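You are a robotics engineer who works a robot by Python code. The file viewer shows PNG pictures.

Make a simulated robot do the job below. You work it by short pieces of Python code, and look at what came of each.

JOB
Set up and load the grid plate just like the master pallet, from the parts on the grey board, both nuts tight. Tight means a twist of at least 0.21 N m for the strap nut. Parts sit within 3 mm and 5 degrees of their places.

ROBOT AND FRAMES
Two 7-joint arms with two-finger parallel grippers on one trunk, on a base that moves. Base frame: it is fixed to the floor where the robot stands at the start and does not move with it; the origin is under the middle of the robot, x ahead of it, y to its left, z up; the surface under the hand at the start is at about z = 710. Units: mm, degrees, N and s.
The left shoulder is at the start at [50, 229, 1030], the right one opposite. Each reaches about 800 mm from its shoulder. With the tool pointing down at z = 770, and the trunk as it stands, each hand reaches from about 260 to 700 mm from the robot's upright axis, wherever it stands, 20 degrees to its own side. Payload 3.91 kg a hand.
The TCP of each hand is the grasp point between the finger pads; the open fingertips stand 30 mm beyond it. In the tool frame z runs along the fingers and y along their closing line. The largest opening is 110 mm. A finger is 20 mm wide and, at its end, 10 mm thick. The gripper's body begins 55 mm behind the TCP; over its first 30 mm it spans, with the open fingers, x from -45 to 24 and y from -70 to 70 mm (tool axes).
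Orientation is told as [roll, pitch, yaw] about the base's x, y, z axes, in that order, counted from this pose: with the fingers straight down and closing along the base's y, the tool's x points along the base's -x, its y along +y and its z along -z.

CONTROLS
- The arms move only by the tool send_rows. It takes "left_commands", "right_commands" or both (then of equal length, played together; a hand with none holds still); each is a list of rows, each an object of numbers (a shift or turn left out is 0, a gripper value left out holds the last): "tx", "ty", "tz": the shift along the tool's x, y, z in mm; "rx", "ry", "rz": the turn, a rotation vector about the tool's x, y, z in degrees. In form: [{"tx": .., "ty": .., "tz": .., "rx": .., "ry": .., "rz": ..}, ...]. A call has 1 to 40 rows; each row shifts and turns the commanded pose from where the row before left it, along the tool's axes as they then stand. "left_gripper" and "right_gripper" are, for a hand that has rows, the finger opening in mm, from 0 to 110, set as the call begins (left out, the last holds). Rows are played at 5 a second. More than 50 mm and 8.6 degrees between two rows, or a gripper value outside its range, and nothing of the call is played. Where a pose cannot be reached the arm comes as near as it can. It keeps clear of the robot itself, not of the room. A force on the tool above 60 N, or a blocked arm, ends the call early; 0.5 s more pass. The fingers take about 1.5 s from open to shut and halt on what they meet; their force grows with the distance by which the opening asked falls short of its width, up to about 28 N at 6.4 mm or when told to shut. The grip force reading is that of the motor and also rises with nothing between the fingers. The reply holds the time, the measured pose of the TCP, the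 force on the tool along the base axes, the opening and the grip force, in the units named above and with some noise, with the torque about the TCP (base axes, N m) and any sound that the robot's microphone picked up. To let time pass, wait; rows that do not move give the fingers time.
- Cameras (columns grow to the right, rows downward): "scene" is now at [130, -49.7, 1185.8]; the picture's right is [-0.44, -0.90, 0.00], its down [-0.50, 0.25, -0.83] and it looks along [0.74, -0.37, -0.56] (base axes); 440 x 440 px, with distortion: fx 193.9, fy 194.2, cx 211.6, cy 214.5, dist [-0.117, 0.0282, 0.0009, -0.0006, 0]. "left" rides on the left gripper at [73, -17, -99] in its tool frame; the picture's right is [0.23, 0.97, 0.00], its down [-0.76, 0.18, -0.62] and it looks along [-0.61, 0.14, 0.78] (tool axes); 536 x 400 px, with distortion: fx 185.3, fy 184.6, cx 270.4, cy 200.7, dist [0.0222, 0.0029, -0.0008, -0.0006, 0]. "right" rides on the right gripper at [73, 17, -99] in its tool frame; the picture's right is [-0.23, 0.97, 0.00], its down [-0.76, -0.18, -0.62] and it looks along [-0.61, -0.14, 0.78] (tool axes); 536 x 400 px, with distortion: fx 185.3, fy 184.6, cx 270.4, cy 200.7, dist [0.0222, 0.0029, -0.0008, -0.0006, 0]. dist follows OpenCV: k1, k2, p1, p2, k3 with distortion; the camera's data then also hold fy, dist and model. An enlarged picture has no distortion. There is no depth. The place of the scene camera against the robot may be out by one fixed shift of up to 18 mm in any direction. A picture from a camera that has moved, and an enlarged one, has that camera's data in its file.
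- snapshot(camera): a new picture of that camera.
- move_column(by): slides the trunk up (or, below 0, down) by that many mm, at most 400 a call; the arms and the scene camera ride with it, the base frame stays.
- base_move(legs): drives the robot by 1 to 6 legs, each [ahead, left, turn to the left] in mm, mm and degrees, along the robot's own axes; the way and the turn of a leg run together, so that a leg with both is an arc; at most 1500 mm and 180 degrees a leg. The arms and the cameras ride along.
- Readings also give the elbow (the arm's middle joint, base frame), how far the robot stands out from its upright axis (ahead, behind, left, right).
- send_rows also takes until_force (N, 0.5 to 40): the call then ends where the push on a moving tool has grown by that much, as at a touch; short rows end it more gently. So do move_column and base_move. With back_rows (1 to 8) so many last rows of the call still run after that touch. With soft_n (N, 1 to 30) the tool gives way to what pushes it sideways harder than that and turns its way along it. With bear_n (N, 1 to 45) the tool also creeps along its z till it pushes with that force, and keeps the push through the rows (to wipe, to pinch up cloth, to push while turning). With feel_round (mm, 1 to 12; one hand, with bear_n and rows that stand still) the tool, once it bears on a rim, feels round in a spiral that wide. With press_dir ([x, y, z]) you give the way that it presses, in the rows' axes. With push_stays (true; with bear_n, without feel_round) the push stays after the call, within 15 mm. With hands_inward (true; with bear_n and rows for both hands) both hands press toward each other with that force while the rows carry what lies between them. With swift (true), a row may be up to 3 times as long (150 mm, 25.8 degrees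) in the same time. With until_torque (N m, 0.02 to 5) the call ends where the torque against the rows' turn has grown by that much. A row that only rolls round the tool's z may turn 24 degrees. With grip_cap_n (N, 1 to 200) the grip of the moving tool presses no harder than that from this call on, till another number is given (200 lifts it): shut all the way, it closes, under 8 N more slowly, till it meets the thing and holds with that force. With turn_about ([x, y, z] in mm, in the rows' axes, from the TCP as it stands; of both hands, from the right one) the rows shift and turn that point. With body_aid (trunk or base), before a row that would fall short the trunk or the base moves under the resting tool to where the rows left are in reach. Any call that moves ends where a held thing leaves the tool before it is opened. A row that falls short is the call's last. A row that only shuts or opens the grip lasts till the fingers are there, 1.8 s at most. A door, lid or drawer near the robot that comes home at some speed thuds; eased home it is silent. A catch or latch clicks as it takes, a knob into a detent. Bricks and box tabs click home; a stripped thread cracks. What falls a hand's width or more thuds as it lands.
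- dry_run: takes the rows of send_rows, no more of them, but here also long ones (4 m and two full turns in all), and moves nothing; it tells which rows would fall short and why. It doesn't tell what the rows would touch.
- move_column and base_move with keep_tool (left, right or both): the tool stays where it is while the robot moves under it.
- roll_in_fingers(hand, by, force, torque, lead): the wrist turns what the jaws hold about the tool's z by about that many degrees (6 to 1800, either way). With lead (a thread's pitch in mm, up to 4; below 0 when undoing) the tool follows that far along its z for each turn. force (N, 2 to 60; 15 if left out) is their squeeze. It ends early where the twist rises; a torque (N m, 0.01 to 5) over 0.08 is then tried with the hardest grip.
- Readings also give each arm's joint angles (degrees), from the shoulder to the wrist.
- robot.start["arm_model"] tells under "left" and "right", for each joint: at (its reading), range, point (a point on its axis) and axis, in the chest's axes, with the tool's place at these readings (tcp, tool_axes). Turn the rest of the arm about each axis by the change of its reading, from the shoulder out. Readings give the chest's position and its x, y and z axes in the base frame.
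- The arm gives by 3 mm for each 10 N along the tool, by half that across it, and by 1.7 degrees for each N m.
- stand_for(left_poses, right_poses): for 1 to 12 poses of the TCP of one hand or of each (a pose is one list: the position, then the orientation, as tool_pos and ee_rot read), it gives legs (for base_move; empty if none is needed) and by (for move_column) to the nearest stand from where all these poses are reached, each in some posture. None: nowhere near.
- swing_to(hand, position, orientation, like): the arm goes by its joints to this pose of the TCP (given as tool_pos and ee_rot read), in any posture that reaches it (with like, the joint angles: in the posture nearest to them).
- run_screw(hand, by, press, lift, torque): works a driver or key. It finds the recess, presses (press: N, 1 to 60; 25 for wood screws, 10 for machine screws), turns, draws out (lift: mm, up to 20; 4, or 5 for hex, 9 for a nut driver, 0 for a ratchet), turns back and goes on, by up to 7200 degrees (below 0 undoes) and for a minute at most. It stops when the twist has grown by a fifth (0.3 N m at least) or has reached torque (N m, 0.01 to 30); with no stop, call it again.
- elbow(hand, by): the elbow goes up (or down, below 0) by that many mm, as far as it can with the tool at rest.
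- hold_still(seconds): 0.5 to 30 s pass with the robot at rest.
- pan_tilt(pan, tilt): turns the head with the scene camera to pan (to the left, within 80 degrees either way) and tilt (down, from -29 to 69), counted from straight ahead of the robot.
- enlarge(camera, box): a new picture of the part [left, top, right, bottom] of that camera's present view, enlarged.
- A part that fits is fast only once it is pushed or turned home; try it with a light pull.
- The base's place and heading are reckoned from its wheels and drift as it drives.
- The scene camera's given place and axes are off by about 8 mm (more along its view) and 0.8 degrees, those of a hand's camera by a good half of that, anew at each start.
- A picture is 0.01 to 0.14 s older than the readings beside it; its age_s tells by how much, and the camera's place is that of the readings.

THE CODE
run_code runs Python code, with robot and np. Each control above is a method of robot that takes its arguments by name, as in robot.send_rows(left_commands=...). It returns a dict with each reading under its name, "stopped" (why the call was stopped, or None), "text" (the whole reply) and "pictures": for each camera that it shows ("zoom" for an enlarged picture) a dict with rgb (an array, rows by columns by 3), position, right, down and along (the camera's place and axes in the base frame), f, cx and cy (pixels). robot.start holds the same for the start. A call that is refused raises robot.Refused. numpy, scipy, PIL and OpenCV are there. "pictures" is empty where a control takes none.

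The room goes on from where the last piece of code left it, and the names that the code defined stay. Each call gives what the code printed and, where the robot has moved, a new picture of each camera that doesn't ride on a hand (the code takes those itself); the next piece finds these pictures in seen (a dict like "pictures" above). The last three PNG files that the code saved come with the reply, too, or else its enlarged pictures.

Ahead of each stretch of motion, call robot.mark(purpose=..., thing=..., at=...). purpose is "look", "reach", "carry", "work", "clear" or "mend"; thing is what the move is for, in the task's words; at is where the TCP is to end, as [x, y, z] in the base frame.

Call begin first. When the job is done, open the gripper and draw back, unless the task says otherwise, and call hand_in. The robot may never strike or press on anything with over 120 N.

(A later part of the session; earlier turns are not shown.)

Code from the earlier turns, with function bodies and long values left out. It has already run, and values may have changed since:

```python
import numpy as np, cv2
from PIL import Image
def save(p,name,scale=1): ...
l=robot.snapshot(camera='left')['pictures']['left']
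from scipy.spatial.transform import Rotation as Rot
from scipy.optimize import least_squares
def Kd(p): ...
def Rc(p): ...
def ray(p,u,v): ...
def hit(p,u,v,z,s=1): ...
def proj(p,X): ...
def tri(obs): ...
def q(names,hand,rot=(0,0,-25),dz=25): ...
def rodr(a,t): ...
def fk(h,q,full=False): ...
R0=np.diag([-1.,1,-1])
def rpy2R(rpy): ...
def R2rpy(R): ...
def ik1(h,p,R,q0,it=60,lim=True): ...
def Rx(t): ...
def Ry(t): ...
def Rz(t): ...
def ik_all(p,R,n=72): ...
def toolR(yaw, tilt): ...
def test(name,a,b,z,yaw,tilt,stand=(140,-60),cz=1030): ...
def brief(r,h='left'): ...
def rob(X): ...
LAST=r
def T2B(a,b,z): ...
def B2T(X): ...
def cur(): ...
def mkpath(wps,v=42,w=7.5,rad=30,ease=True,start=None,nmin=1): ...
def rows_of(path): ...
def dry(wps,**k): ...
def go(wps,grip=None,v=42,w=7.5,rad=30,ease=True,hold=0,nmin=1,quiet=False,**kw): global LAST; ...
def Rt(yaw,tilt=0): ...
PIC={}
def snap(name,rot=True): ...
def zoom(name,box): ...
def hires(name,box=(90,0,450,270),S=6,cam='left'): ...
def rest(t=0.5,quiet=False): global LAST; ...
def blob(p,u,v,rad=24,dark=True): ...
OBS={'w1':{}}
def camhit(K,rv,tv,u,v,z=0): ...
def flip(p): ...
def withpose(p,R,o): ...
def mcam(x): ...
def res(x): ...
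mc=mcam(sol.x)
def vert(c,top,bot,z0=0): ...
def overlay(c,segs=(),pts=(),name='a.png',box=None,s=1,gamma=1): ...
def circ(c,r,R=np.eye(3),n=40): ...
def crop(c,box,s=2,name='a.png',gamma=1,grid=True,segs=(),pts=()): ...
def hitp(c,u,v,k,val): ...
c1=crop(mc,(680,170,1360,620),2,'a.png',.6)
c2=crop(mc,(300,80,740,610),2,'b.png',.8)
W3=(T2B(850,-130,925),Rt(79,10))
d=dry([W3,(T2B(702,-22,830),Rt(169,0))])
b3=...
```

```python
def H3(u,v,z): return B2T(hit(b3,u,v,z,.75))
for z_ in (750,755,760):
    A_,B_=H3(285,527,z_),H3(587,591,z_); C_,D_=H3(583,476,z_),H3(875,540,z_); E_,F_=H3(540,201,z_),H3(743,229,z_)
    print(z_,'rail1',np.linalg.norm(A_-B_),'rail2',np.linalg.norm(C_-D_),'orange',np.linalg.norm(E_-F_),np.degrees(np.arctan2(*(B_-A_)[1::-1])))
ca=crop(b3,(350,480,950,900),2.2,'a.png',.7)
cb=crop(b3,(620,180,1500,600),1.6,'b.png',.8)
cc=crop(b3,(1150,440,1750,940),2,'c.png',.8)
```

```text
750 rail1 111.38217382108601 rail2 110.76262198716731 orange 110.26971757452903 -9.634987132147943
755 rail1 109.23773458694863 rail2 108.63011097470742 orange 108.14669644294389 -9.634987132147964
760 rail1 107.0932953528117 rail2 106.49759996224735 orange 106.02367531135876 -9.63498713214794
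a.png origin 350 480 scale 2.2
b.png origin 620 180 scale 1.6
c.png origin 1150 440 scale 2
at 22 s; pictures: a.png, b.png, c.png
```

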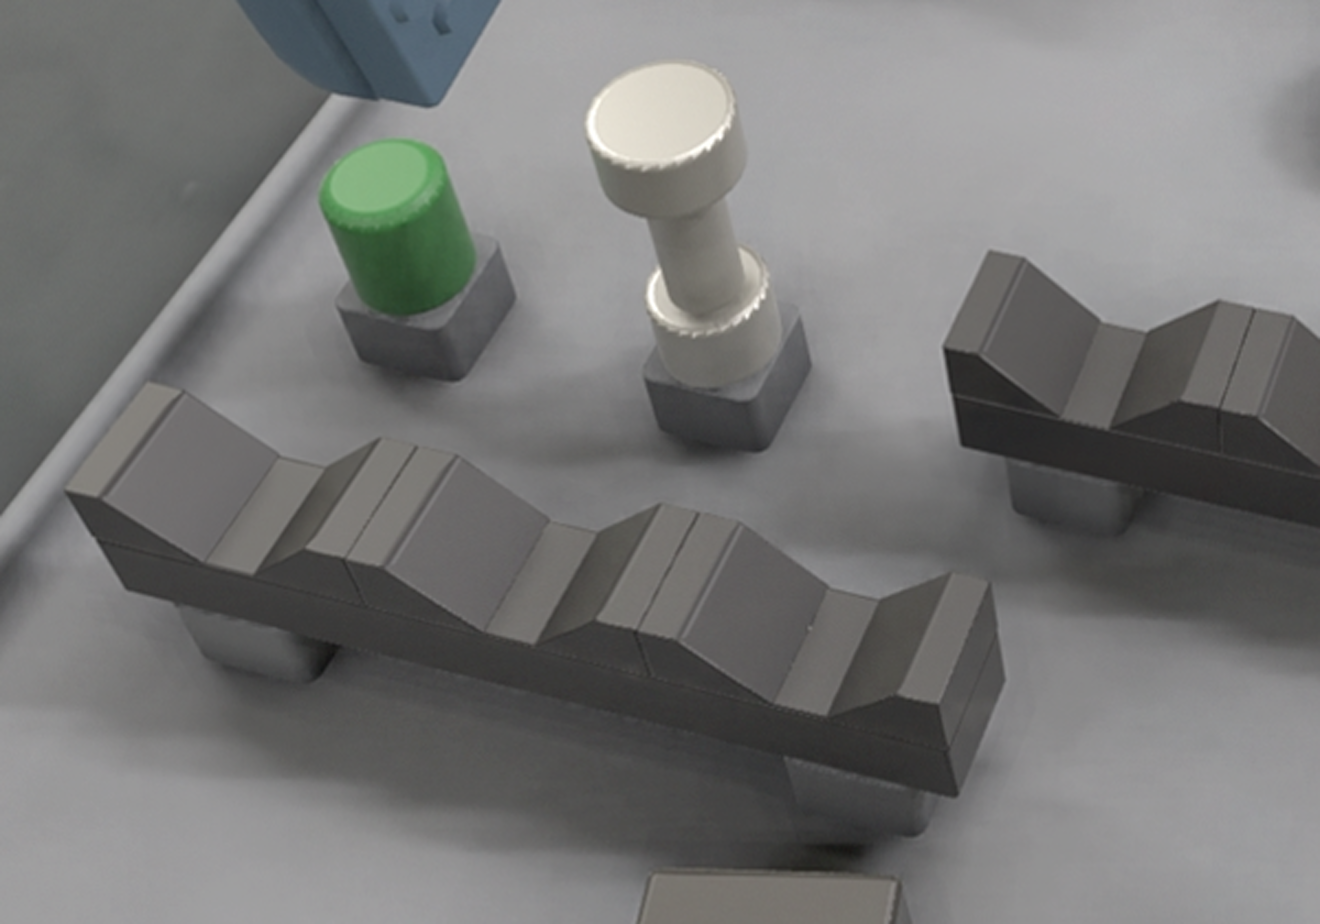

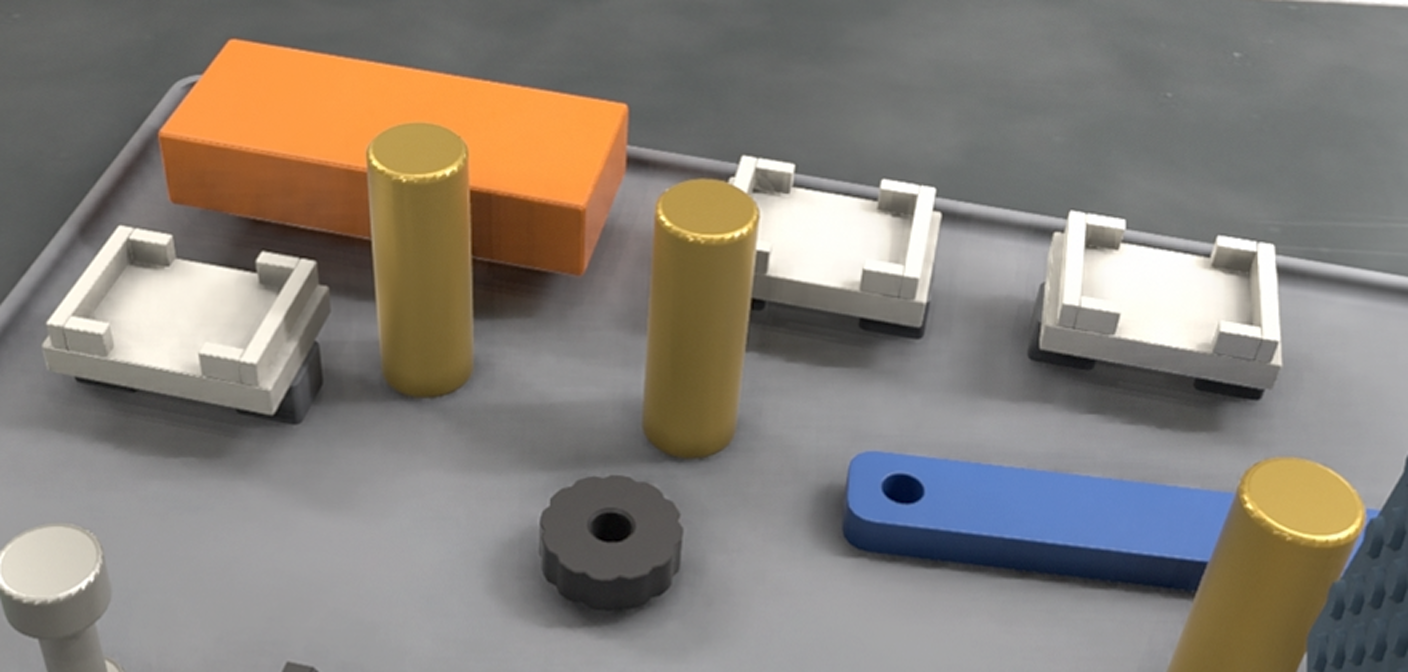

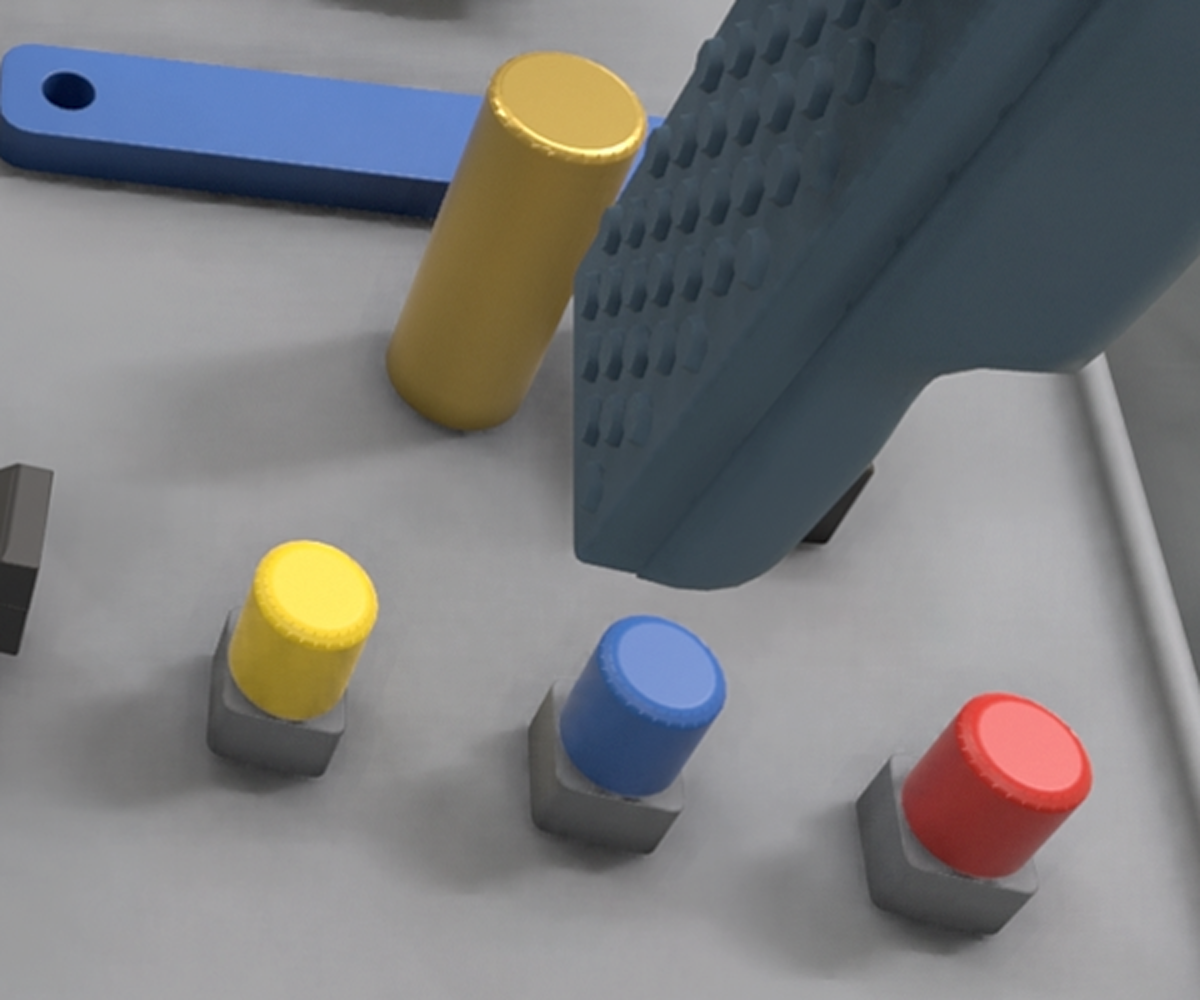

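```python
def HT(c,u,v,z): return B2T(hit(c,u,v,z))
for z_ in (755,757,759): print(z_,np.linalg.norm(hit(ca,67,491,z_)-hit(ca,938,702,z_)),np.linalg.norm(hit(ca,151,383,z_)-hit(ca,991,582,z_)),np.linalg.norm(hit(ca,938,702,z_)-hit(ca,991,582,z_)))
def vertT(c,known,other,z):
    A_,B_=vert(c,other,known,z); return B2T(A_),B2T(B_)
print('rail h',vertT(ca,(938,702),(957,796),757),vertT(ca,(938,702),(947,750),757))
print('holder h',vertT(ca,(442,331),(456,380),737),vertT(cc,(336,740),(320,776),737))
print('orange h',vertT(cb,(586,208),(582,275),757))
MAP={}
MAP['v1']=np.mean([HT(ca,*uv,757) for uv in [(67,491),(938,702),(151,383),(991,582)]],0)
MAP['v2']=np.mean([H3(*uv,757) for uv in [(583,477),(875,540),(601,447),(883,507)]],0)
oc=[HT(cb,*uv,758) for uv in [(160,133),(586,207),(628,103),(232,39)]]; print(np.array(oc)); MAP['orange']=np.mean(oc,0)
MAP['green']=HT(ca,380,177,757); MAP['jack']=HT(ca,662,108,782)
MAP['yellow']=HT(cc,316,587,757); MAP['blue']=HT(cc,664,662,757); MAP['red']=HT(cc,1028,743,757)
for n,uvs in dict(nest1=[(48,322),(257,365),(318,262),(119,227)],nest3=[(1061,306),(1278,340),(1274,243),(1069,211)]).items():
    MAP[n]=np.mean([HT(cb,*uv,751) for uv in uvs],0); print(n,np.array([HT(cb,*uv,751) for uv in uvs]))
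print('nest2 far corners',HT(cb,922,281,751),HT(cb,936,187,751),HT(cb,742,157,751))
MAP['nest2']=(HT(cb,922,281,751)+HT(cb,742,157,751))/2
for n,c_,t_,b_ in [('bar1',cb,(418,148),(427,370)),('bar2',cb,(708,205),(691,427)),('bar3',cc,(568,100),(459,378))]:
    print(n,vertT(c_,b_,t_,723)); MAP[n]=HT(c_,*t_,787)
MAP['nut1']=HT(cb,611,525,737); MAP['nut2']=H3(731,758,737); MAP['strap_hole']=HT(cb,903,489,733)
for n,uvs in dict(blk1=[(484,657),(570,658),(544,791),(452,789)],blk2=[(1085,793),(1225,865),(1213,947),(1062,872)]).items():
    X=np.array([H3(*uv,743) for uv in uvs]); MAP[n]=X.mean(0); print(n,X,np.linalg.norm(X-np.roll(X,1,0),axis=1))
for n,X in MAP.items(): print(n,X,'board frame',(Rz(9.7)@X)[:2])
```

```text
755 108.64942699561814 108.73090512508347 15.50105015593052
757 107.79627091398793 107.87710924659821 15.379330091887057
759 106.9431148323575 107.02331336811316 15.257610027843697
rail h (array([797.21, -84.66, 757.  ]), array([797.15, -84.68, 735.53])) (array([797.21, -84.66, 757.  ]), array([797.11, -84.7 , 746.36]))
holder h (array([716.96, -24.28, 737.  ]), array([716.44, -24.63, 726.43])) (array([935.94, -69.54, 737.  ]), array([935.93, -69.53, 727.25]))
orange h (array([838.05, 116.18, 757.  ]), array([837.49, 116.16, 736.68]))
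[[733.08 136.63 758.  ]
 [838.08 115.24 758.  ]
 [846.47 159.79 758.  ]
 [741.9  180.6  758.  ]]
nest1 [[722.01  73.01 751.  ]
 [769.98  62.38 751.  ]
 [777.25  98.51 751.  ]
 [729.06 107.85 751.  ]]
nest3 [[ 948.32   95.84  751.  ]
 [ 996.21   87.55  751.  ]
 [1003.88  123.76  751.  ]
 [ 955.71  132.62  751.  ]]
nest2 far corners [916.97 102.48 751.  ] [923.8  139.88 751.  ] [875.79 148.61 751.  ]
bar1 (array([801.79,  94.16, 723.  ]), array([802.39,  94.25, 787.3 ]))
bar2 (array([865.12,  78.97, 723.  ]), array([864.81,  78.99, 787.28]))
bar3 (array([971.06,   2.01, 723.  ]), array([970.17,   2.49, 786.77]))
blk1 [[ 766.81  -98.75  743.  ]
 [ 794.35  -97.71  743.  ]
 [ 794.74 -136.85  743.  ]
 [ 768.37 -137.49  743.  ]] [38.77 27.56 39.14 26.38]
blk2 [[ 952.77 -130.42  743.  ]
 [ 987.68 -147.19  743.  ]
 [ 977.29 -166.12  743.  ]
 [ 941.17 -150.78  743.  ]] [23.43 38.73 21.61 39.24]
v1 [745.95 -66.57 757.  ] board frame [746.5   60.07]
v2 [843.31 -40.21 757.  ] board frame [838.02 102.45]
orange [789.88 148.06 758.  ] board frame [753.64 279.03]
green [710.4  -14.78 757.  ] board frame [702.73 105.12]
jack [754.11 -22.21 782.  ] board frame [747.07 105.17]
yellow [930.68 -59.27 757.  ] board frame [927.36  98.38]
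blue [973.62 -67.69 757.  ] board frame [971.11  97.32]
red [1016.48  -76.47  757.  ] board frame [1014.83   95.89]
nest1 [749.57  85.44 751.  ] board frame [724.46 210.51]
nest3 [976.03 109.94 751.  ] board frame [943.55 272.82]
nest2 [896.38 125.54 751.  ] board frame [862.41 274.78]
bar1 [802.32  94.67 787.  ] board frame [774.9 228.5]
bar2 [864.83  79.36 787.  ] board frame [839.09 223.94]
bar3 [970.05   2.27 787.  ] board frame [955.8  165.68]
nut1 [847.88  33.66 737.  ] board frame [830.08 176.04]
nut2 [ 848.06 -123.39  737.  ] board frame [856.72  21.26]
strap_hole [910.99  52.31 733.  ] board frame [889.15 205.05]
blk1 [ 781.07 -117.7   743.  ] board frame [789.73  15.58]
blk2 [ 964.73 -148.63  743.  ] board frame [975.98  16.04]
at 22 s; pictures: none, as the robot has not moved
```

```python
cd=crop(b3,(1340,1020,1700,1340),3,'a.png',.7)
ce=crop(b3,(570,840,1090,1130),2.5,'b.png',.7)
cf=crop(flip(PIC['w1']),(0,200,900,900),1.4,'c.png',.7)
```

```text
a.png origin 1340 1020 scale 3
b.png origin 570 840 scale 2.5
c.png origin 0 200 scale 1.4
at 22 s; pictures: a.png, b.png, c.png
```

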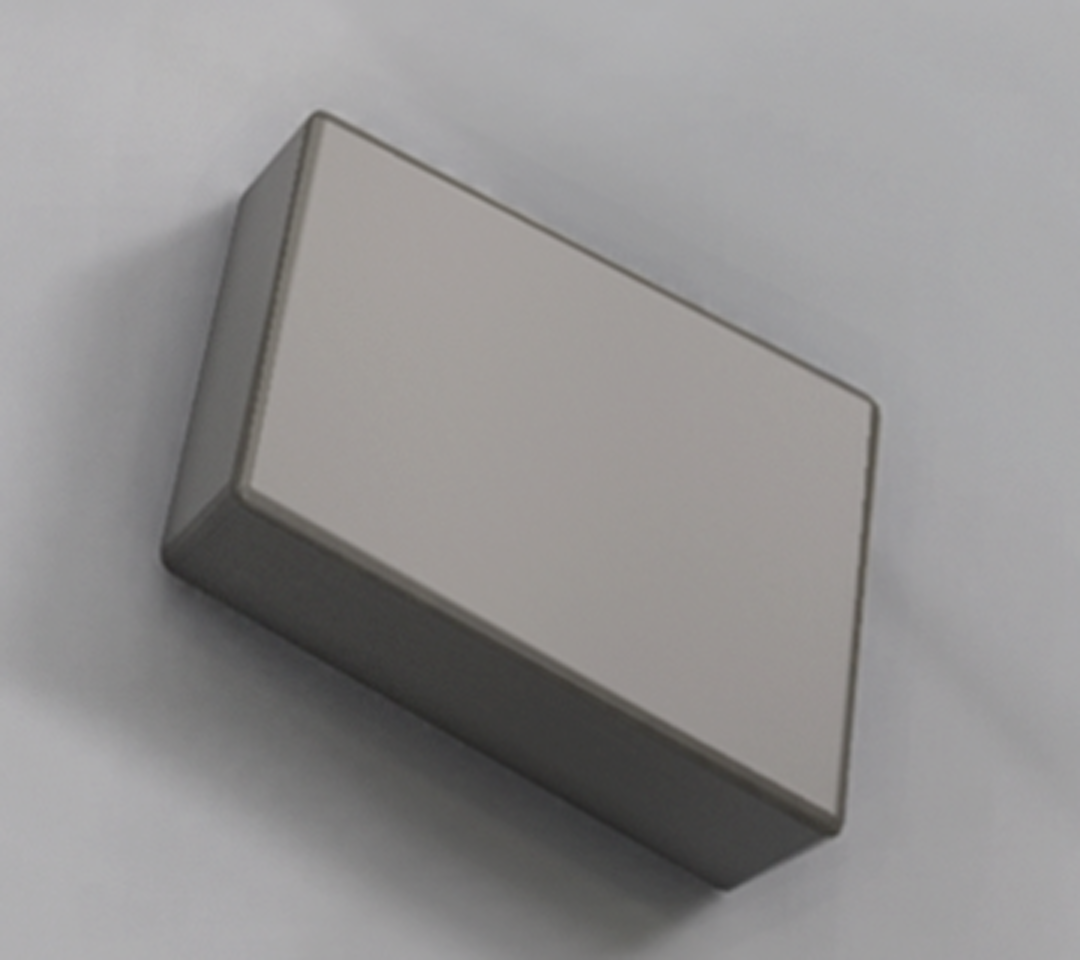

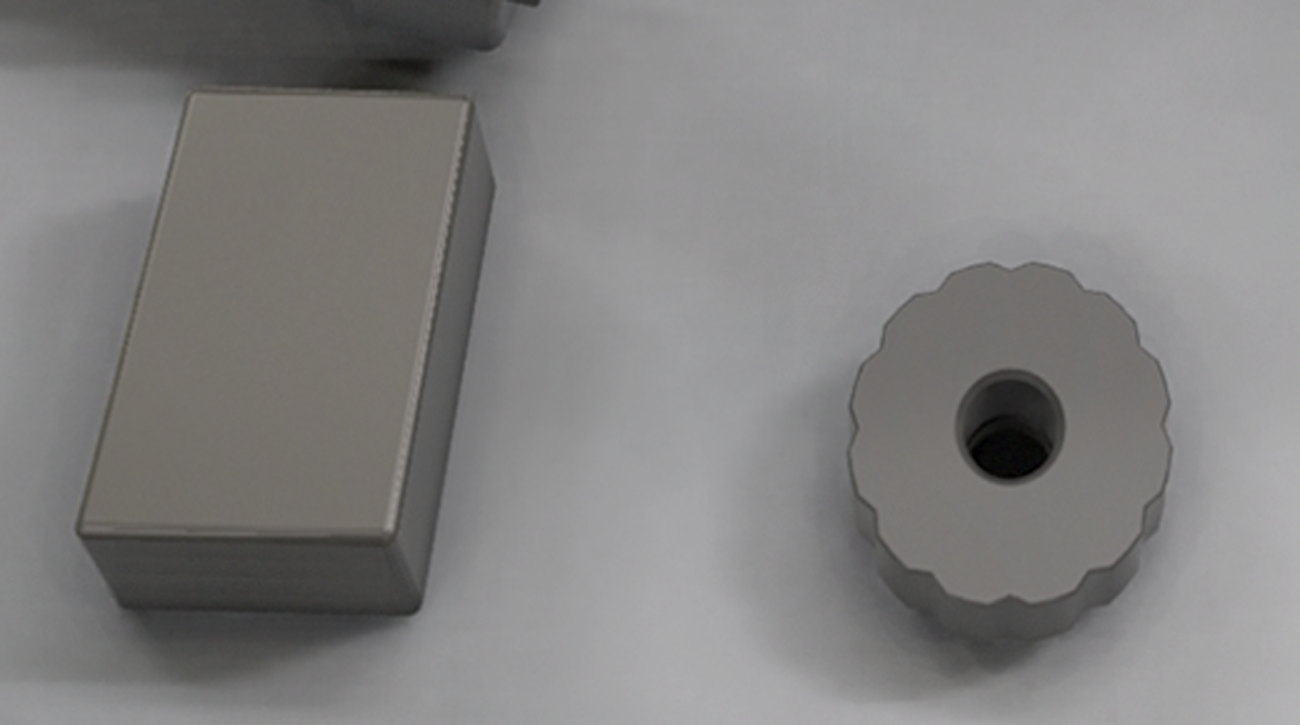

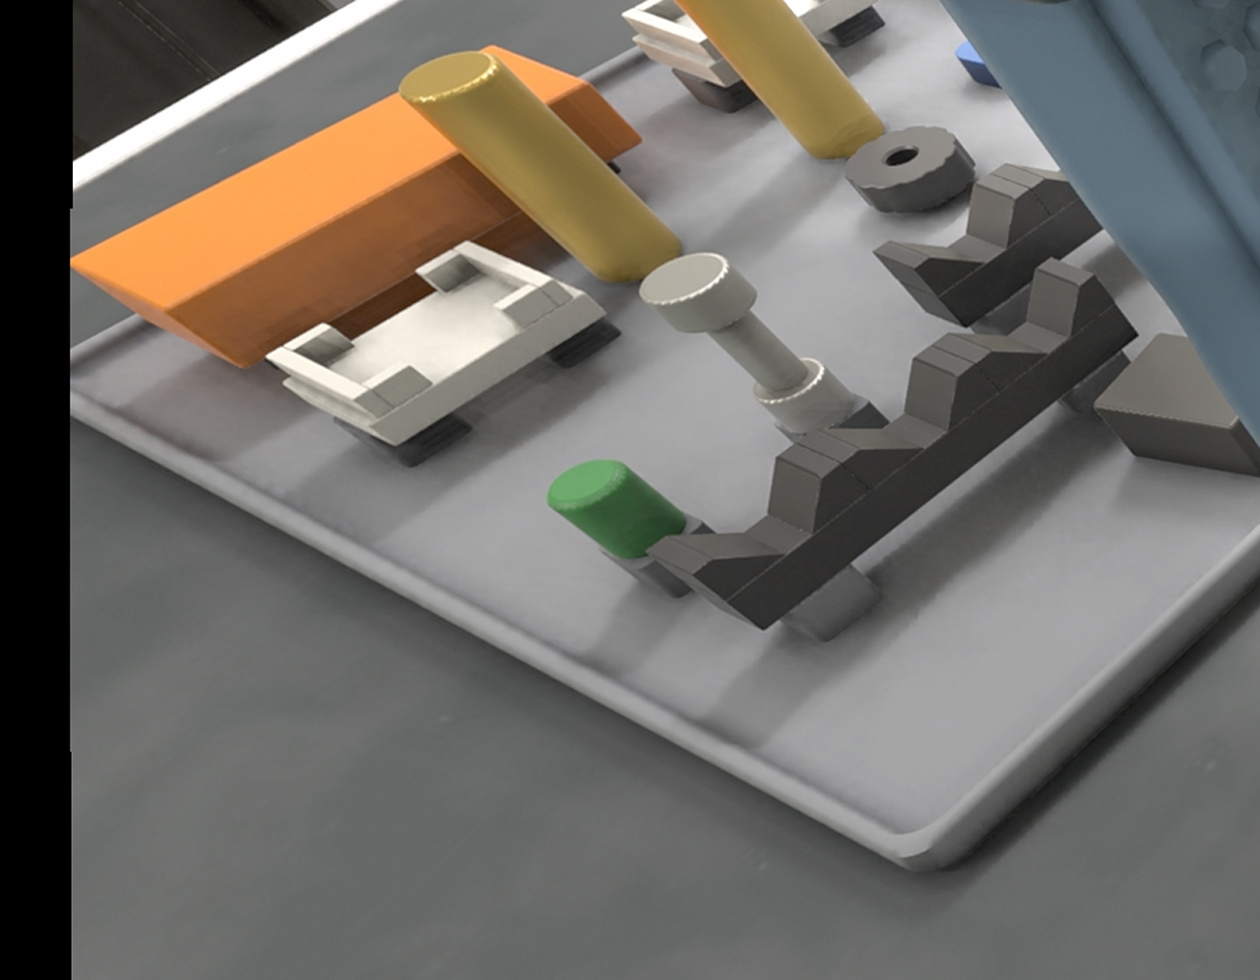

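```python
MAP['blk2']=np.mean([HT(cd,*uv,743) for uv in [(317,110),(880,405),(840,826),(236,490)]],0); print(MAP['blk2'],np.array([HT(cd,*uv,743) for uv in [(317,110),(880,405),(840,826),(236,490)]]))
RCN=np.array([[0.228,-0.7607,-0.6077],[0.9737,0.1782,0.1423],[0,-0.6241,0.7813]])
RCN=Rot.from_matrix(np.mean([PIC[k]['tR'].T@PIC[k]['nom'][1] for k in ('w1','w2','w3')]+[R0.T@Rc(l)],0)).as_matrix()
np.set_printoptions(precision=4); print(RCN); np.set_printoptions(precision=2)
TCN=np.array([73,-17,-99.])
tc=flip(withpose(PIC['w3'],RCN,TCN))
def fing(o): 
    S=[]
    for s in (1,-1):
        y=s*o/2; S+=[[[10,y,-20],[10,y,30],[-10,y,30],[-10,y,-20]],[[10,y,30],[10,y+s*10,30],[10,y+s*10,0]]]
    return S
f1=crop(tc,(250,150,700,580),2,'a.png',.6,segs=fing(110.3))
f2=crop(tc,(1380,380,1830,780),2,'b.png',.6,segs=fing(110.3))
```

```text
[ 964.15 -150.79  743.  ] [[ 952.5  -130.2   743.  ]
 [ 987.5  -147.4   743.  ]
 [ 975.82 -171.22  743.  ]
 [ 940.77 -154.32  743.  ]]
[[ 0.2268 -0.7623 -0.6062]
 [ 0.9739  0.1779  0.1408]
 [ 0.0005 -0.6223  0.7828]]
a.png origin 250 150 scale 2
b.png origin 1380 380 scale 2
at 22 s; pictures: a.png, b.png
```

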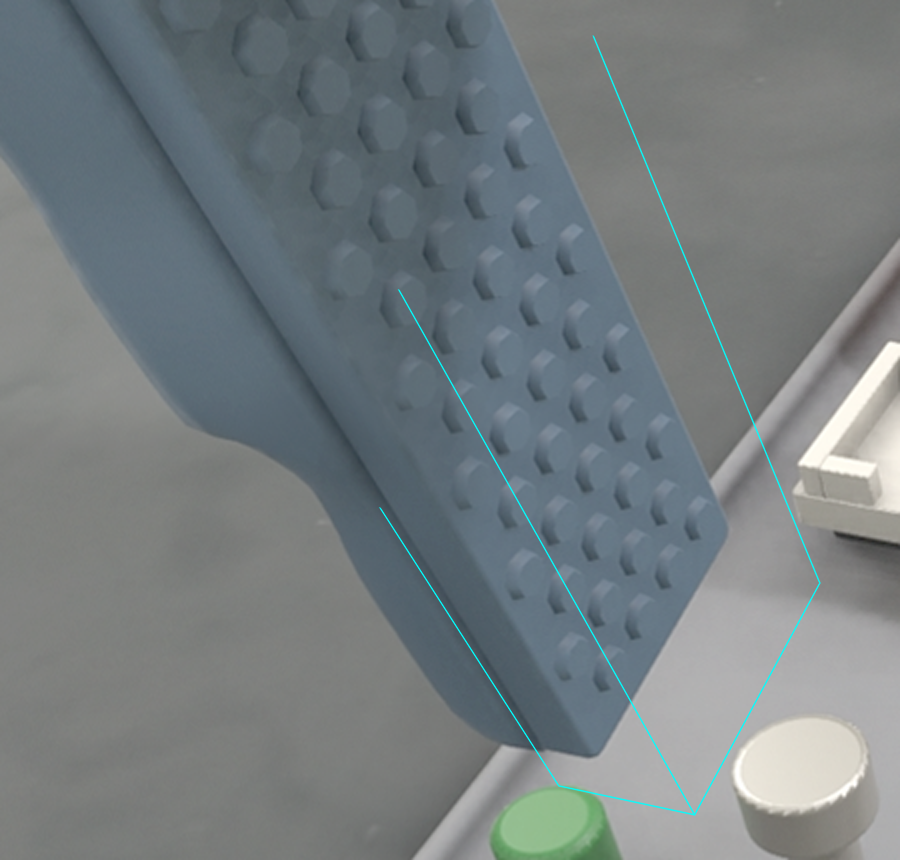

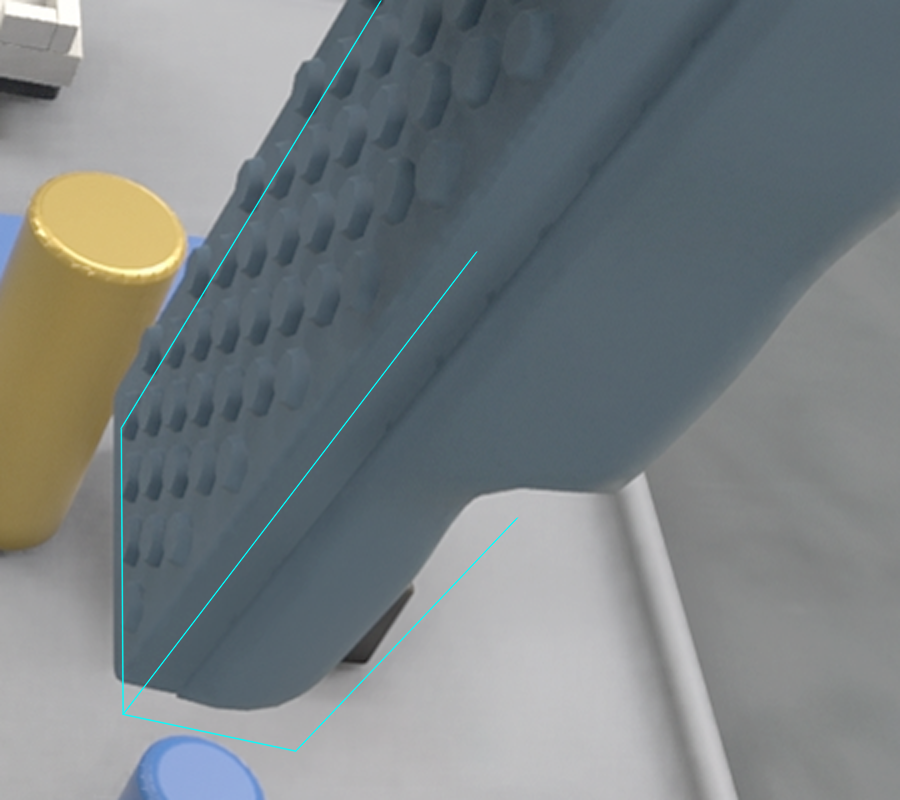

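```python
print(proj(f1,[[10,55,30],[10,-55,30]]))
FO=[(f1,(597,762),(10,1)),(f1,(732,528),(-10,1)),(f2,(114,684),(10,-1)),(f2,(112,400),(-10,-1))]
def fres(x,half,w=10):
    r=[]
    for c,uv,(xx,s) in FO:
        q=dict(c); q['position']=TCN+x[:3]
        r+=list((proj(q,[xx*w/10,s*half,30])[0]-uv)/2)
    return np.array(r)
for half in (55.15,56):
    s_=least_squares(lambda x:fres(x,half,x[3]),[0,0,0,10]); print(half,s_.x,s_.fun)
```

```text
[[ 696.2   814.72]
 [2380.06 1173.33]]
55.15 [-2.66 -2.94  8.49  9.59] [-0.24  1.82 -0.88  3.74  0.29 -1.56  0.71 -3.43]
56 [-1.58 -3.25  6.63  9.74] [-0.24  1.82 -0.88  3.74  0.29 -1.56  0.71 -3.43]
at 22 s; pictures: none, as the robot has not moved
```

```python
CAL=dict(dt=np.array([-2.1,-3.1,7.5]),dr=np.zeros(3))
def handpose(p):
    o,R=p['nom']; Rh=R@RCN.T; return o-Rh@TCN,Rh
def incam(cal=None):
    cal=cal or CAL; return TCN+cal['dt'],Rot.from_rotvec(np.radians(cal['dr'])).as_matrix()@RCN
def view(name,cal=None):
    p=PIC[name]; th_,Rh=handpose(p); t,R=incam(cal); return flip(withpose(p,Rh@R,th_+Rh@t))
def toolview(name,cal=None):
    t,R=incam(cal); return flip(withpose(PIC[name],R,t))
def look(name,box=(190,95,350,235)):
    p=hires(name,box); th_,Rh=handpose(p)
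    print(name,'hand(T)',B2T(th_),'hand-reading(T)',B2T(th_-p['tp']),'rot',np.degrees(Rot.from_matrix(Rh@p['tR'].T).as_rotvec()))
    return view(name)
for n in MAP: MAP[n]=MAP[n]+[3.5,2.7,-7]
YB=168.5
g=MAP['green']; tgt=(T2B(g[0],g[1],822),Rt(YB,0))
robot.mark(purpose='reach',thing='green pin',at=T2B(g[0],g[1],766).tolist())
go([tgt],grip=30,hold=2)
c=look('green_h',(130,30,400,240)); overlay(c,[circ(T2B(*MAP[n]),r_) for n,r_ in (('green',6),('jack',8))],s=.85)
```

```text
t 28.8 stop None pos [688.5, -186.3, 823.8] rot [0.1, -0.1, 154.5] F [0.0, -0.2, -0.1] T [0.02, 0.0, 0.0] open 30.4 grip 0.0 q [-15.3, 139.1, -103.4, 114.3, 42.6, 36.6, -59.9] chest z 1030.3
  err [-0.95 -0.67  1.8 ] [-0.05  0.13  0.1 ] elbow [524.1, -280.2, 1247.3]
   ["left joints allow a turn about the tool's z of: [160.0, -250.0]", 'stops so far: 1']
green_h hand(T) [714.09 -11.78 824.19] hand-reading(T) [0.95 1.18 0.39] rot [0.06 0.01 0.16]
at 29 s; pictures: scene, a.png
```

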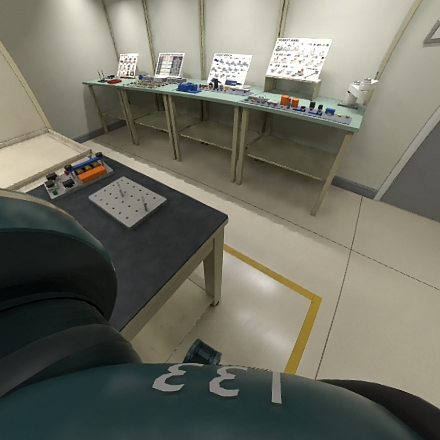

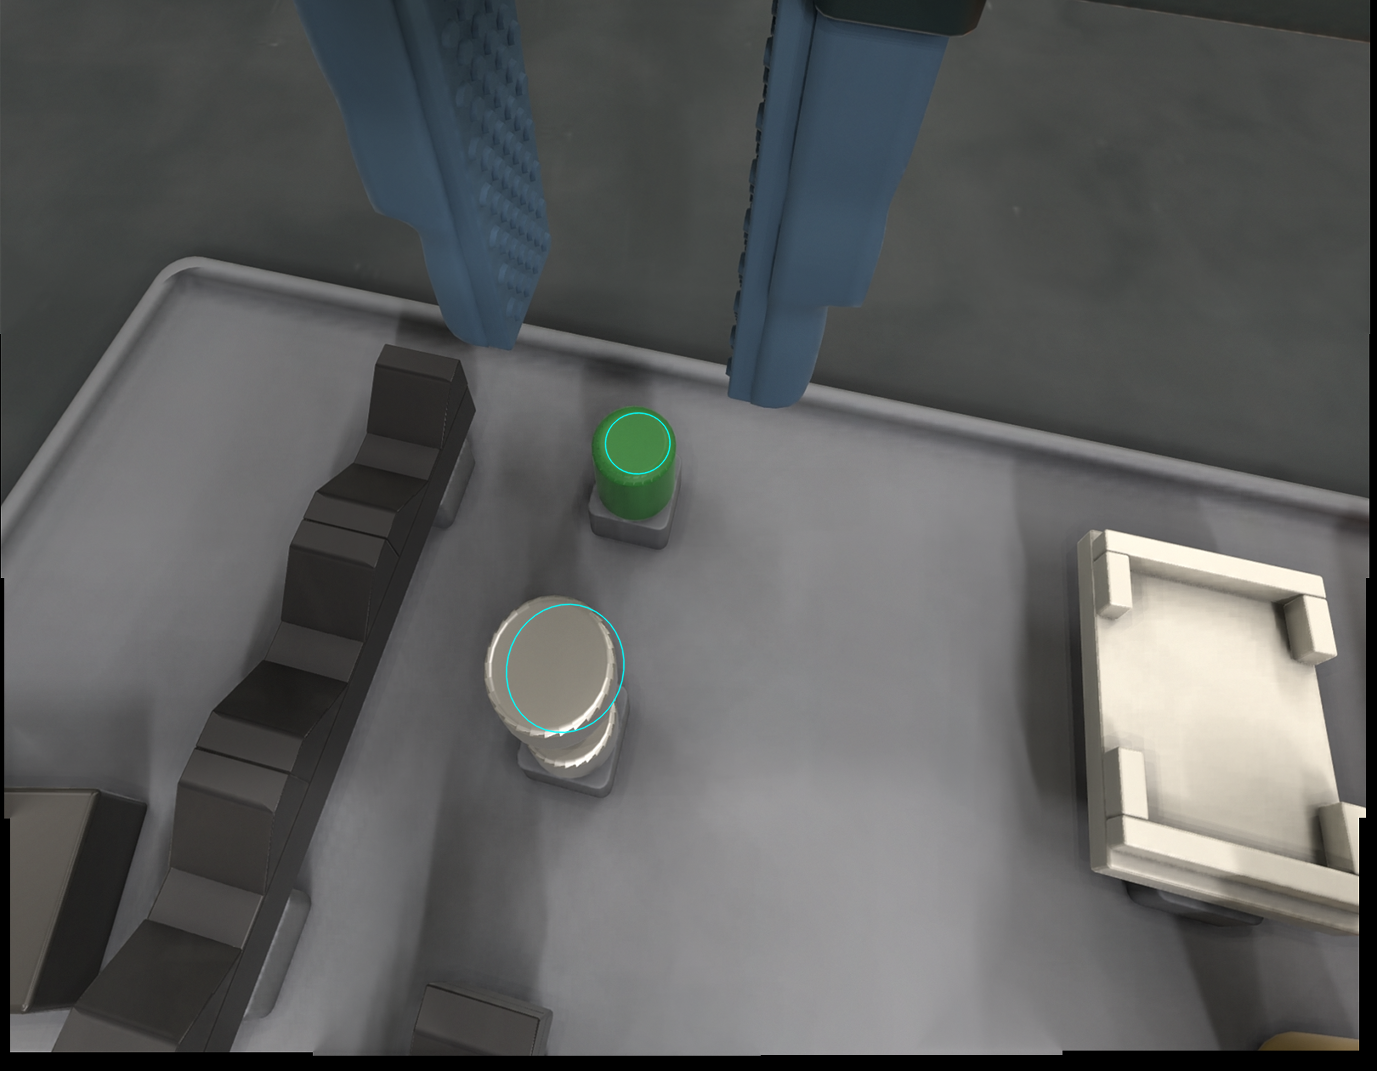

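```python
g1=crop(c,(420,230,1020,680),2.2,'a.png',.7)
g2=crop(c,(180,680,780,1260),1.8,'b.png',.7)
g3=crop(c,(1230,590,1620,1120),2,'c.png',1)
```

```text
a.png origin 420 230 scale 2.2
b.png origin 180 680 scale 1.8
c.png origin 1230 590 scale 2
at 29 s; pictures: a.png, b.png, c.png
```

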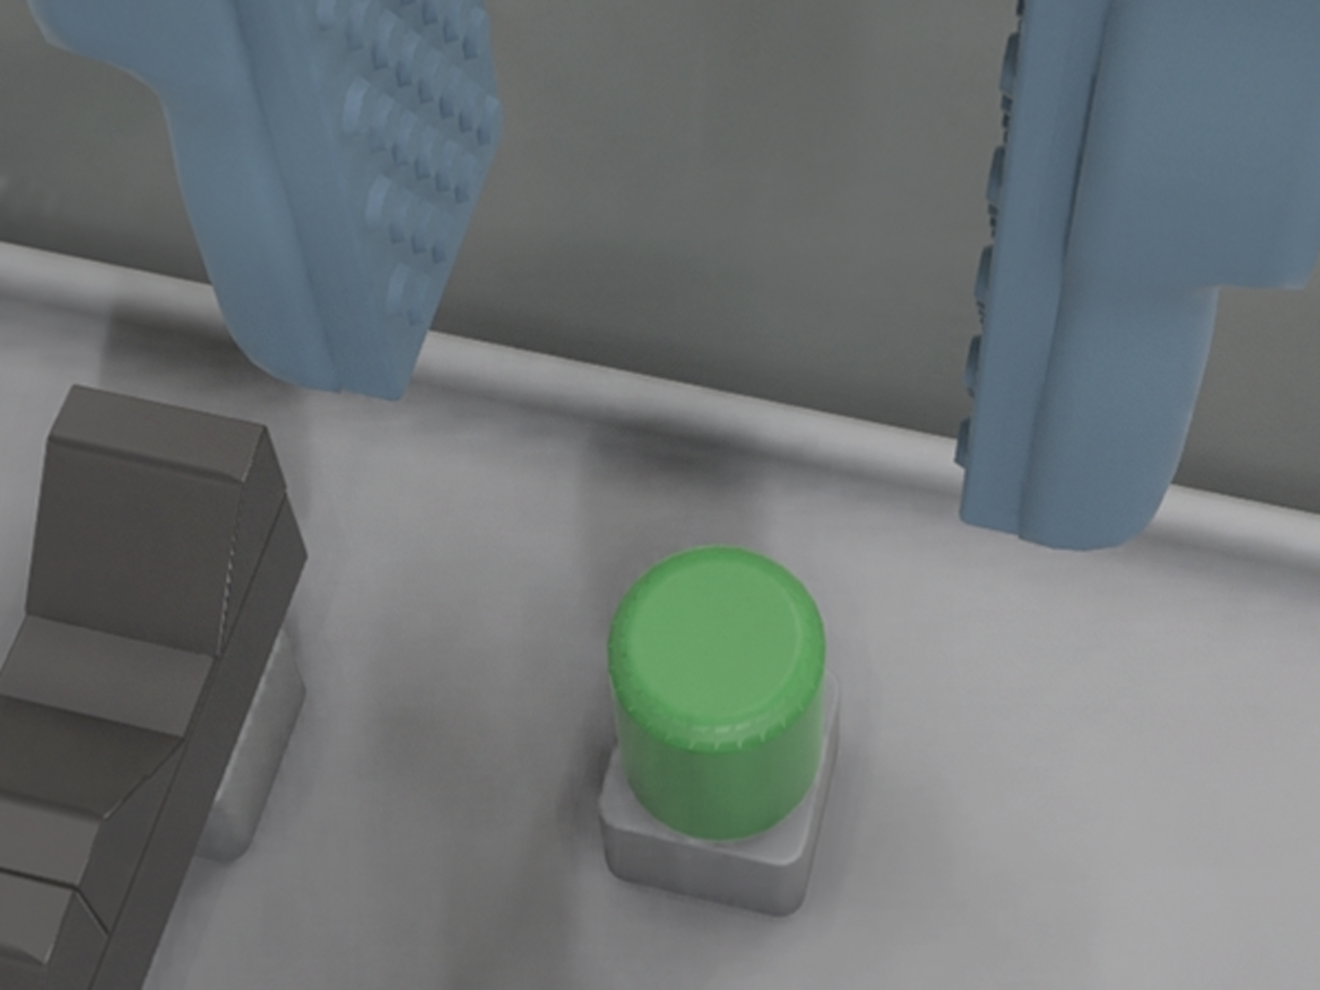

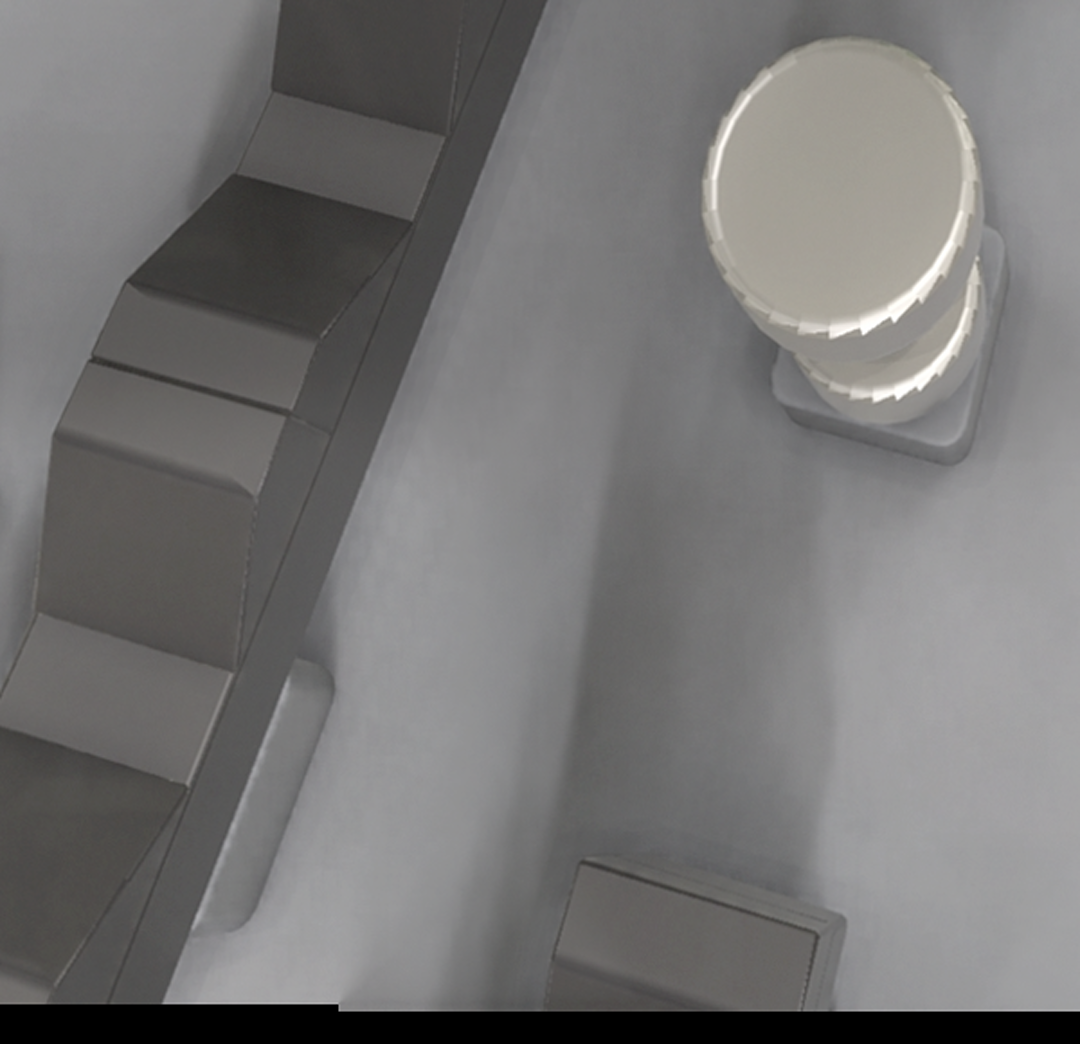

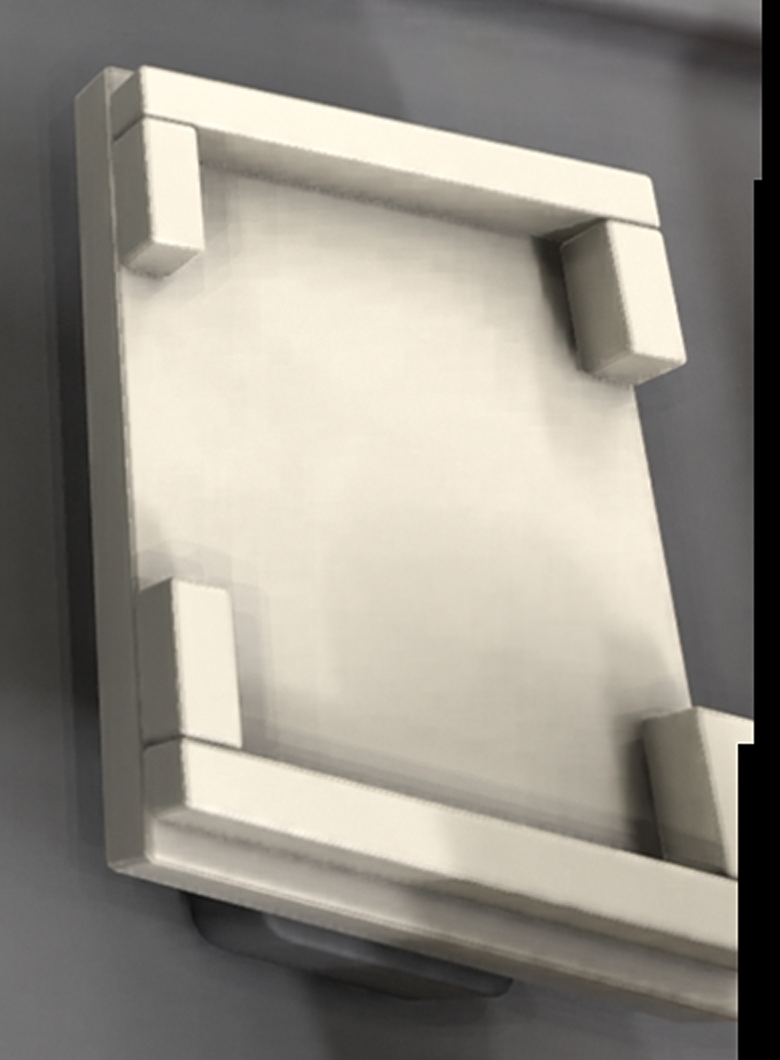

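```python
def nrm(c,u,v): return np.array([(u-c['cx'])/c['f'],(v-c['cy'])/c['f']])
FEAT={}
def add(n,*obs):
    for pic,c_,uv in obs: FEAT.setdefault(n,[]).append((pic,nrm(c_,*uv)))
add('green',('w1',cf,(588,480)),('w3',ca,(380,177)),('green_h',g1,(713,636)))
add('jack',('w1',cf,(686,276)),('w3',ca,(662,108)),('green_h',g2,(839,182)))
add('v1a',('w1',cf,(697,574)),('w3',ca,(67,491)),('green_h',g1,(74,385)))
add('v1b',('w1',cf,(647,552)),('w3',ca,(151,383)),('green_h',g1,(266,425)))
add('v1c',('w3',ca,(638,631)),('green_h',g2,(91,359)))
add('v1d',('w3',ca,(699,513)),('green_h',g2,(291,413)))
add('v2a',('w1',cf,(918,268)),('w3',ca,(944,347)),('green_h',g2,(583,861)))
add('v2b',('w1',cf,(874,255)),('w3',ca,(990,250)),('green_h',g2,(819,933)))
add('n1a',('w3',cb,(48,322)),('green_h',g3,(141,66)))
add('n1b',('w1',cf,(267,354)),('w3',cb,(119,227)),('green_h',g3,(652,176)))
add('n1c',('w3',cb,(257,365)),('green_h',g3,(188,810)))
add('nut1',('w1',cf,(901,156)),('w3',cb,(611,525)))
FING=[(nrm(c_,*uv),xx/10,s,110.3) for c_,uv,(xx,s) in FO]+[(nrm(g1,401,402),1,1,30.4),(nrm(g1,961,520),1,-1,30.4),(nrm(g1,503,118),-1,1,30.4)]
GRID={'w1':{k:-nrm(PIC['w1'],*uv) for k,uv in OBS['w1'].items()}}
FL=np.diag([-1.,-1,1])
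def bundle(src='cam',sp=0.3,sr=0.05,verbose=True):
    names=list(FEAT); pics=sorted({o[0] for f in FEAT.values() for o in f}|set(GRID))
    HP={k:(handpose(PIC[k]) if src=='cam' else (PIC[k]['tp'],PIC[k]['tR'])) for k in pics}
    def unpack(x):
        cal=dict(dt=x[:3],dr=x[3:6]); t,R=incam(cal); cams={}
        for i,k in enumerate(pics):
            e=x[14+6*i:20+6*i]; Rh=Rot.from_rotvec(np.radians(e[3:])).as_matrix()@HP[k][1]
            cams[k]=(HP[k][0]+e[:3]+Rh@t,Rh@R@FL)
        return cal,t,R,cams
    def pr(cam,X): Y=(X-cam[0])@cam[1]; return Y[...,:2]/Y[...,2:]
    def trif(n,cams):
        A=np.zeros((3,3));b=np.zeros(3)
        for k,m_ in FEAT[n]:
            d=cams[k][1]@np.r_[m_,1]; d/=np.linalg.norm(d); M=np.eye(3)-np.outer(d,d); A+=M;b+=M@cams[k][0]
        return np.linalg.solve(A,b)
    def res(x):
        cal,t,R,cams=unpack(x); r=[]
        for m_,sx,s,o in FING: r+=list((pr((t,R@FL),np.array([sx*x[6],s*(o/2+x[7]),30]))-m_)*1112/1.5)
        Rg=Rot.from_euler('xyz',x[11:14],degrees=True).as_matrix()
        for k,ob in GRID.items():
            X=np.array([[40*i,-40*j,0] for i,j in ob])@Rg.T+x[8:11]; r+=list(((pr(cams[k],X)-np.array(list(ob.values())))*1112/.5).ravel())
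        for n in names:
            X=trif(n,cams)
            for k,m_ in FEAT[n]: r+=list((pr(cams[k],X)-m_)*1112/1.2)
        e=x[14:].reshape(-1,6); r+=list((e[:,:3]/sp).ravel())+list((e[:,3:]/sr).ravel())+list(x[11:13]/.03)+[(x[7]-.7)/.3,(x[6]-9.8)/.3]
        return np.array(r)
    x0=np.r_[CAL['dt'],CAL['dr'],9.8,.7,567,-498,726,0,0,-14.3,np.zeros(6*len(pics))]
    s=least_squares(res,x0,loss='soft_l1'); x=s.x; cal,t,R,cams=unpack(x)
    if verbose:
        print(src,'cost',s.cost,'dt',x[:3],'dr',x[3:6],'w,e',x[6:8],'grid',x[8:14]); print(' fing',s.fun[:2*len(FING)])
        for i,k in enumerate(pics): print('  ',k,x[14+6*i:20+6*i])
    return cal,x[8:14],{n:trif(n,cams) for n in names},s
cal,GP,FX,s=bundle('tool'); cal,GP,FX,s=bundle('cam')
for n in FX: print(n,B2T(FX[n]))
```

```text
tool cost 19.710424129232706 dt [-1.38 -3.15  6.54] dr [ 0.13  0.02 -0.11] w,e [9.84 0.9 ] grid [ 566.36 -500.97  723.94    0.01   -0.01  -14.17]
 fing [-0.03 -0.4   0.09  0.34 -0.03 -1.06  0.49 -3.08 -0.19  0.31 -0.29  0.82  0.2   2.91]
   green_h [ 0.11  0.11 -0.57  0.   -0.01  0.04]
   w1 [ 0.19 -0.04  0.08 -0.01  0.01 -0.07]
   w3 [-0.53 -0.06  0.25  0.03  0.04 -0.  ]
cam cost 15.217563781811847 dt [-1.59 -3.21  6.73] dr [ 0.16  0.01 -0.25] w,e [9.76 0.84] grid [ 567.1  -501.74  726.04   -0.     -0.    -14.02]
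 fing [-0.05 -1.12  0.01  0.19 -0.05 -0.23  0.72 -1.76 -0.12  0.12 -0.63  0.99  0.3   3.27]
   green_h [-0.   -0.09 -0.03 -0.02 -0.   -0.02]
   w1 [-0.05 -0.01 -0.11 -0.02  0.03  0.01]
   w3 [0.06 0.1  0.16 0.06 0.   0.01]
green [714.09 -13.1  749.9 ]
jack [758.26 -21.45 776.3 ]
v1a [696.24 -63.01 751.46]
v1b [699.04 -47.56 751.49]
v1c [766.56 -76.71 751.4 ]
v1d [769.33 -61.4  751.49]
v2a [793.11 -36.3  751.62]
v2b [795.74 -20.69 751.2 ]
n1a [725.93  73.08 745.66]
n1b [732.54 109.09 745.26]
n1c [773.29  64.46 744.17]
nut1 [851.43  35.   731.61]
at 29 s; pictures: none, as the robot has not moved
```

```python
CAL=cal; ZP=GP[2]
def true():
    p=robot.snapshot(camera='left')['pictures']['left']; Rh=Rot.from_matrix(Rc(p)@RCN.T).as_matrix(); return np.array(p['position'])-Rh@TCN,Rh
def go(wps,grip=None,v=42,w=7.5,rad=30,ease=True,hold=0,nmin=1,quiet=False,**kw):
    global LAST
    rows=rows_of(mkpath(wps,v,w,rad,ease,start=true(),nmin=nmin))+[{'tx':0}]*hold
    while rows:
        part,rows=rows[:40],rows[40:]
        a=dict(left_commands=part,**kw)
        if grip is not None: a['left_gripper']=float(grip)
        LAST=robot.send_rows(**a)
        if LAST['stopped']: break
    if not quiet: report(wps[-1])
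    return LAST
def report(tg=None):
    r=LAST; p,R=true()
    s=f"t={r['clock']} at(T)={B2T(p)} F(T)={B2T(r['left_force'])} Tq={r['left_wrist_torque']} open={r['left_opening']} grip={r['left_finger_force']} q={np.round(r['left_joint angles']).astype(int)} Ez={r['left_elbow'][2]:.0f}"
    if tg is not None: s+=f"\n   err(T)={B2T(p-tg[0])} rot={B2T(np.degrees(Rot.from_matrix(R@tg[1].T).as_rotvec()))}"
    extra=[x for x in r['text'].split('\n') if not any(x.startswith(k) for k in ('clock','left_','right_','trunk','robot x','stands','chest','head','left joints allow','stops so'))]
    if r['stopped']: s+='\n   STOPPED: '+str(r['stopped'])
    if extra: s+='\n   '+str(extra)
    print(s)
def grip(o,n=1,**kw):
    global LAST
    LAST=robot.send_rows(left_commands=[{'tx':0}]*n,left_gripper=float(o),**kw); report()
g=FX['green']; G=(np.r_[g[:2],763.5],Rt(YB,0))
robot.mark(purpose='reach',thing='green pin',at=G[0].tolist())
go([G],v=20,hold=1)
c=look('green_0'); crop(c,(200,150,760,700),1.5,'a.png',.7,segs=[circ(g,6)]);
```

```text
t=30.2 at(T)=[713.8  -10.51 763.85] F(T)=[0.05 1.04 1.4 ] Tq=[-0.01, -0.01, 0.01] open=30.4 grip=0.1 q=[ -10  130 -102  113   45   27  -62] Ez=1214
   err(T)=[-0.29  2.58  0.35] rot=[-0.16  0.19  0.01]
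green_0 hand(T) [713.79 -10.51 763.85] hand-reading(T) [0.1  0.97 1.15] rot [-0.15  0.13  0.01]
a.png origin 200 150 scale 1.5
at 30 s; pictures: scene, a.png
```

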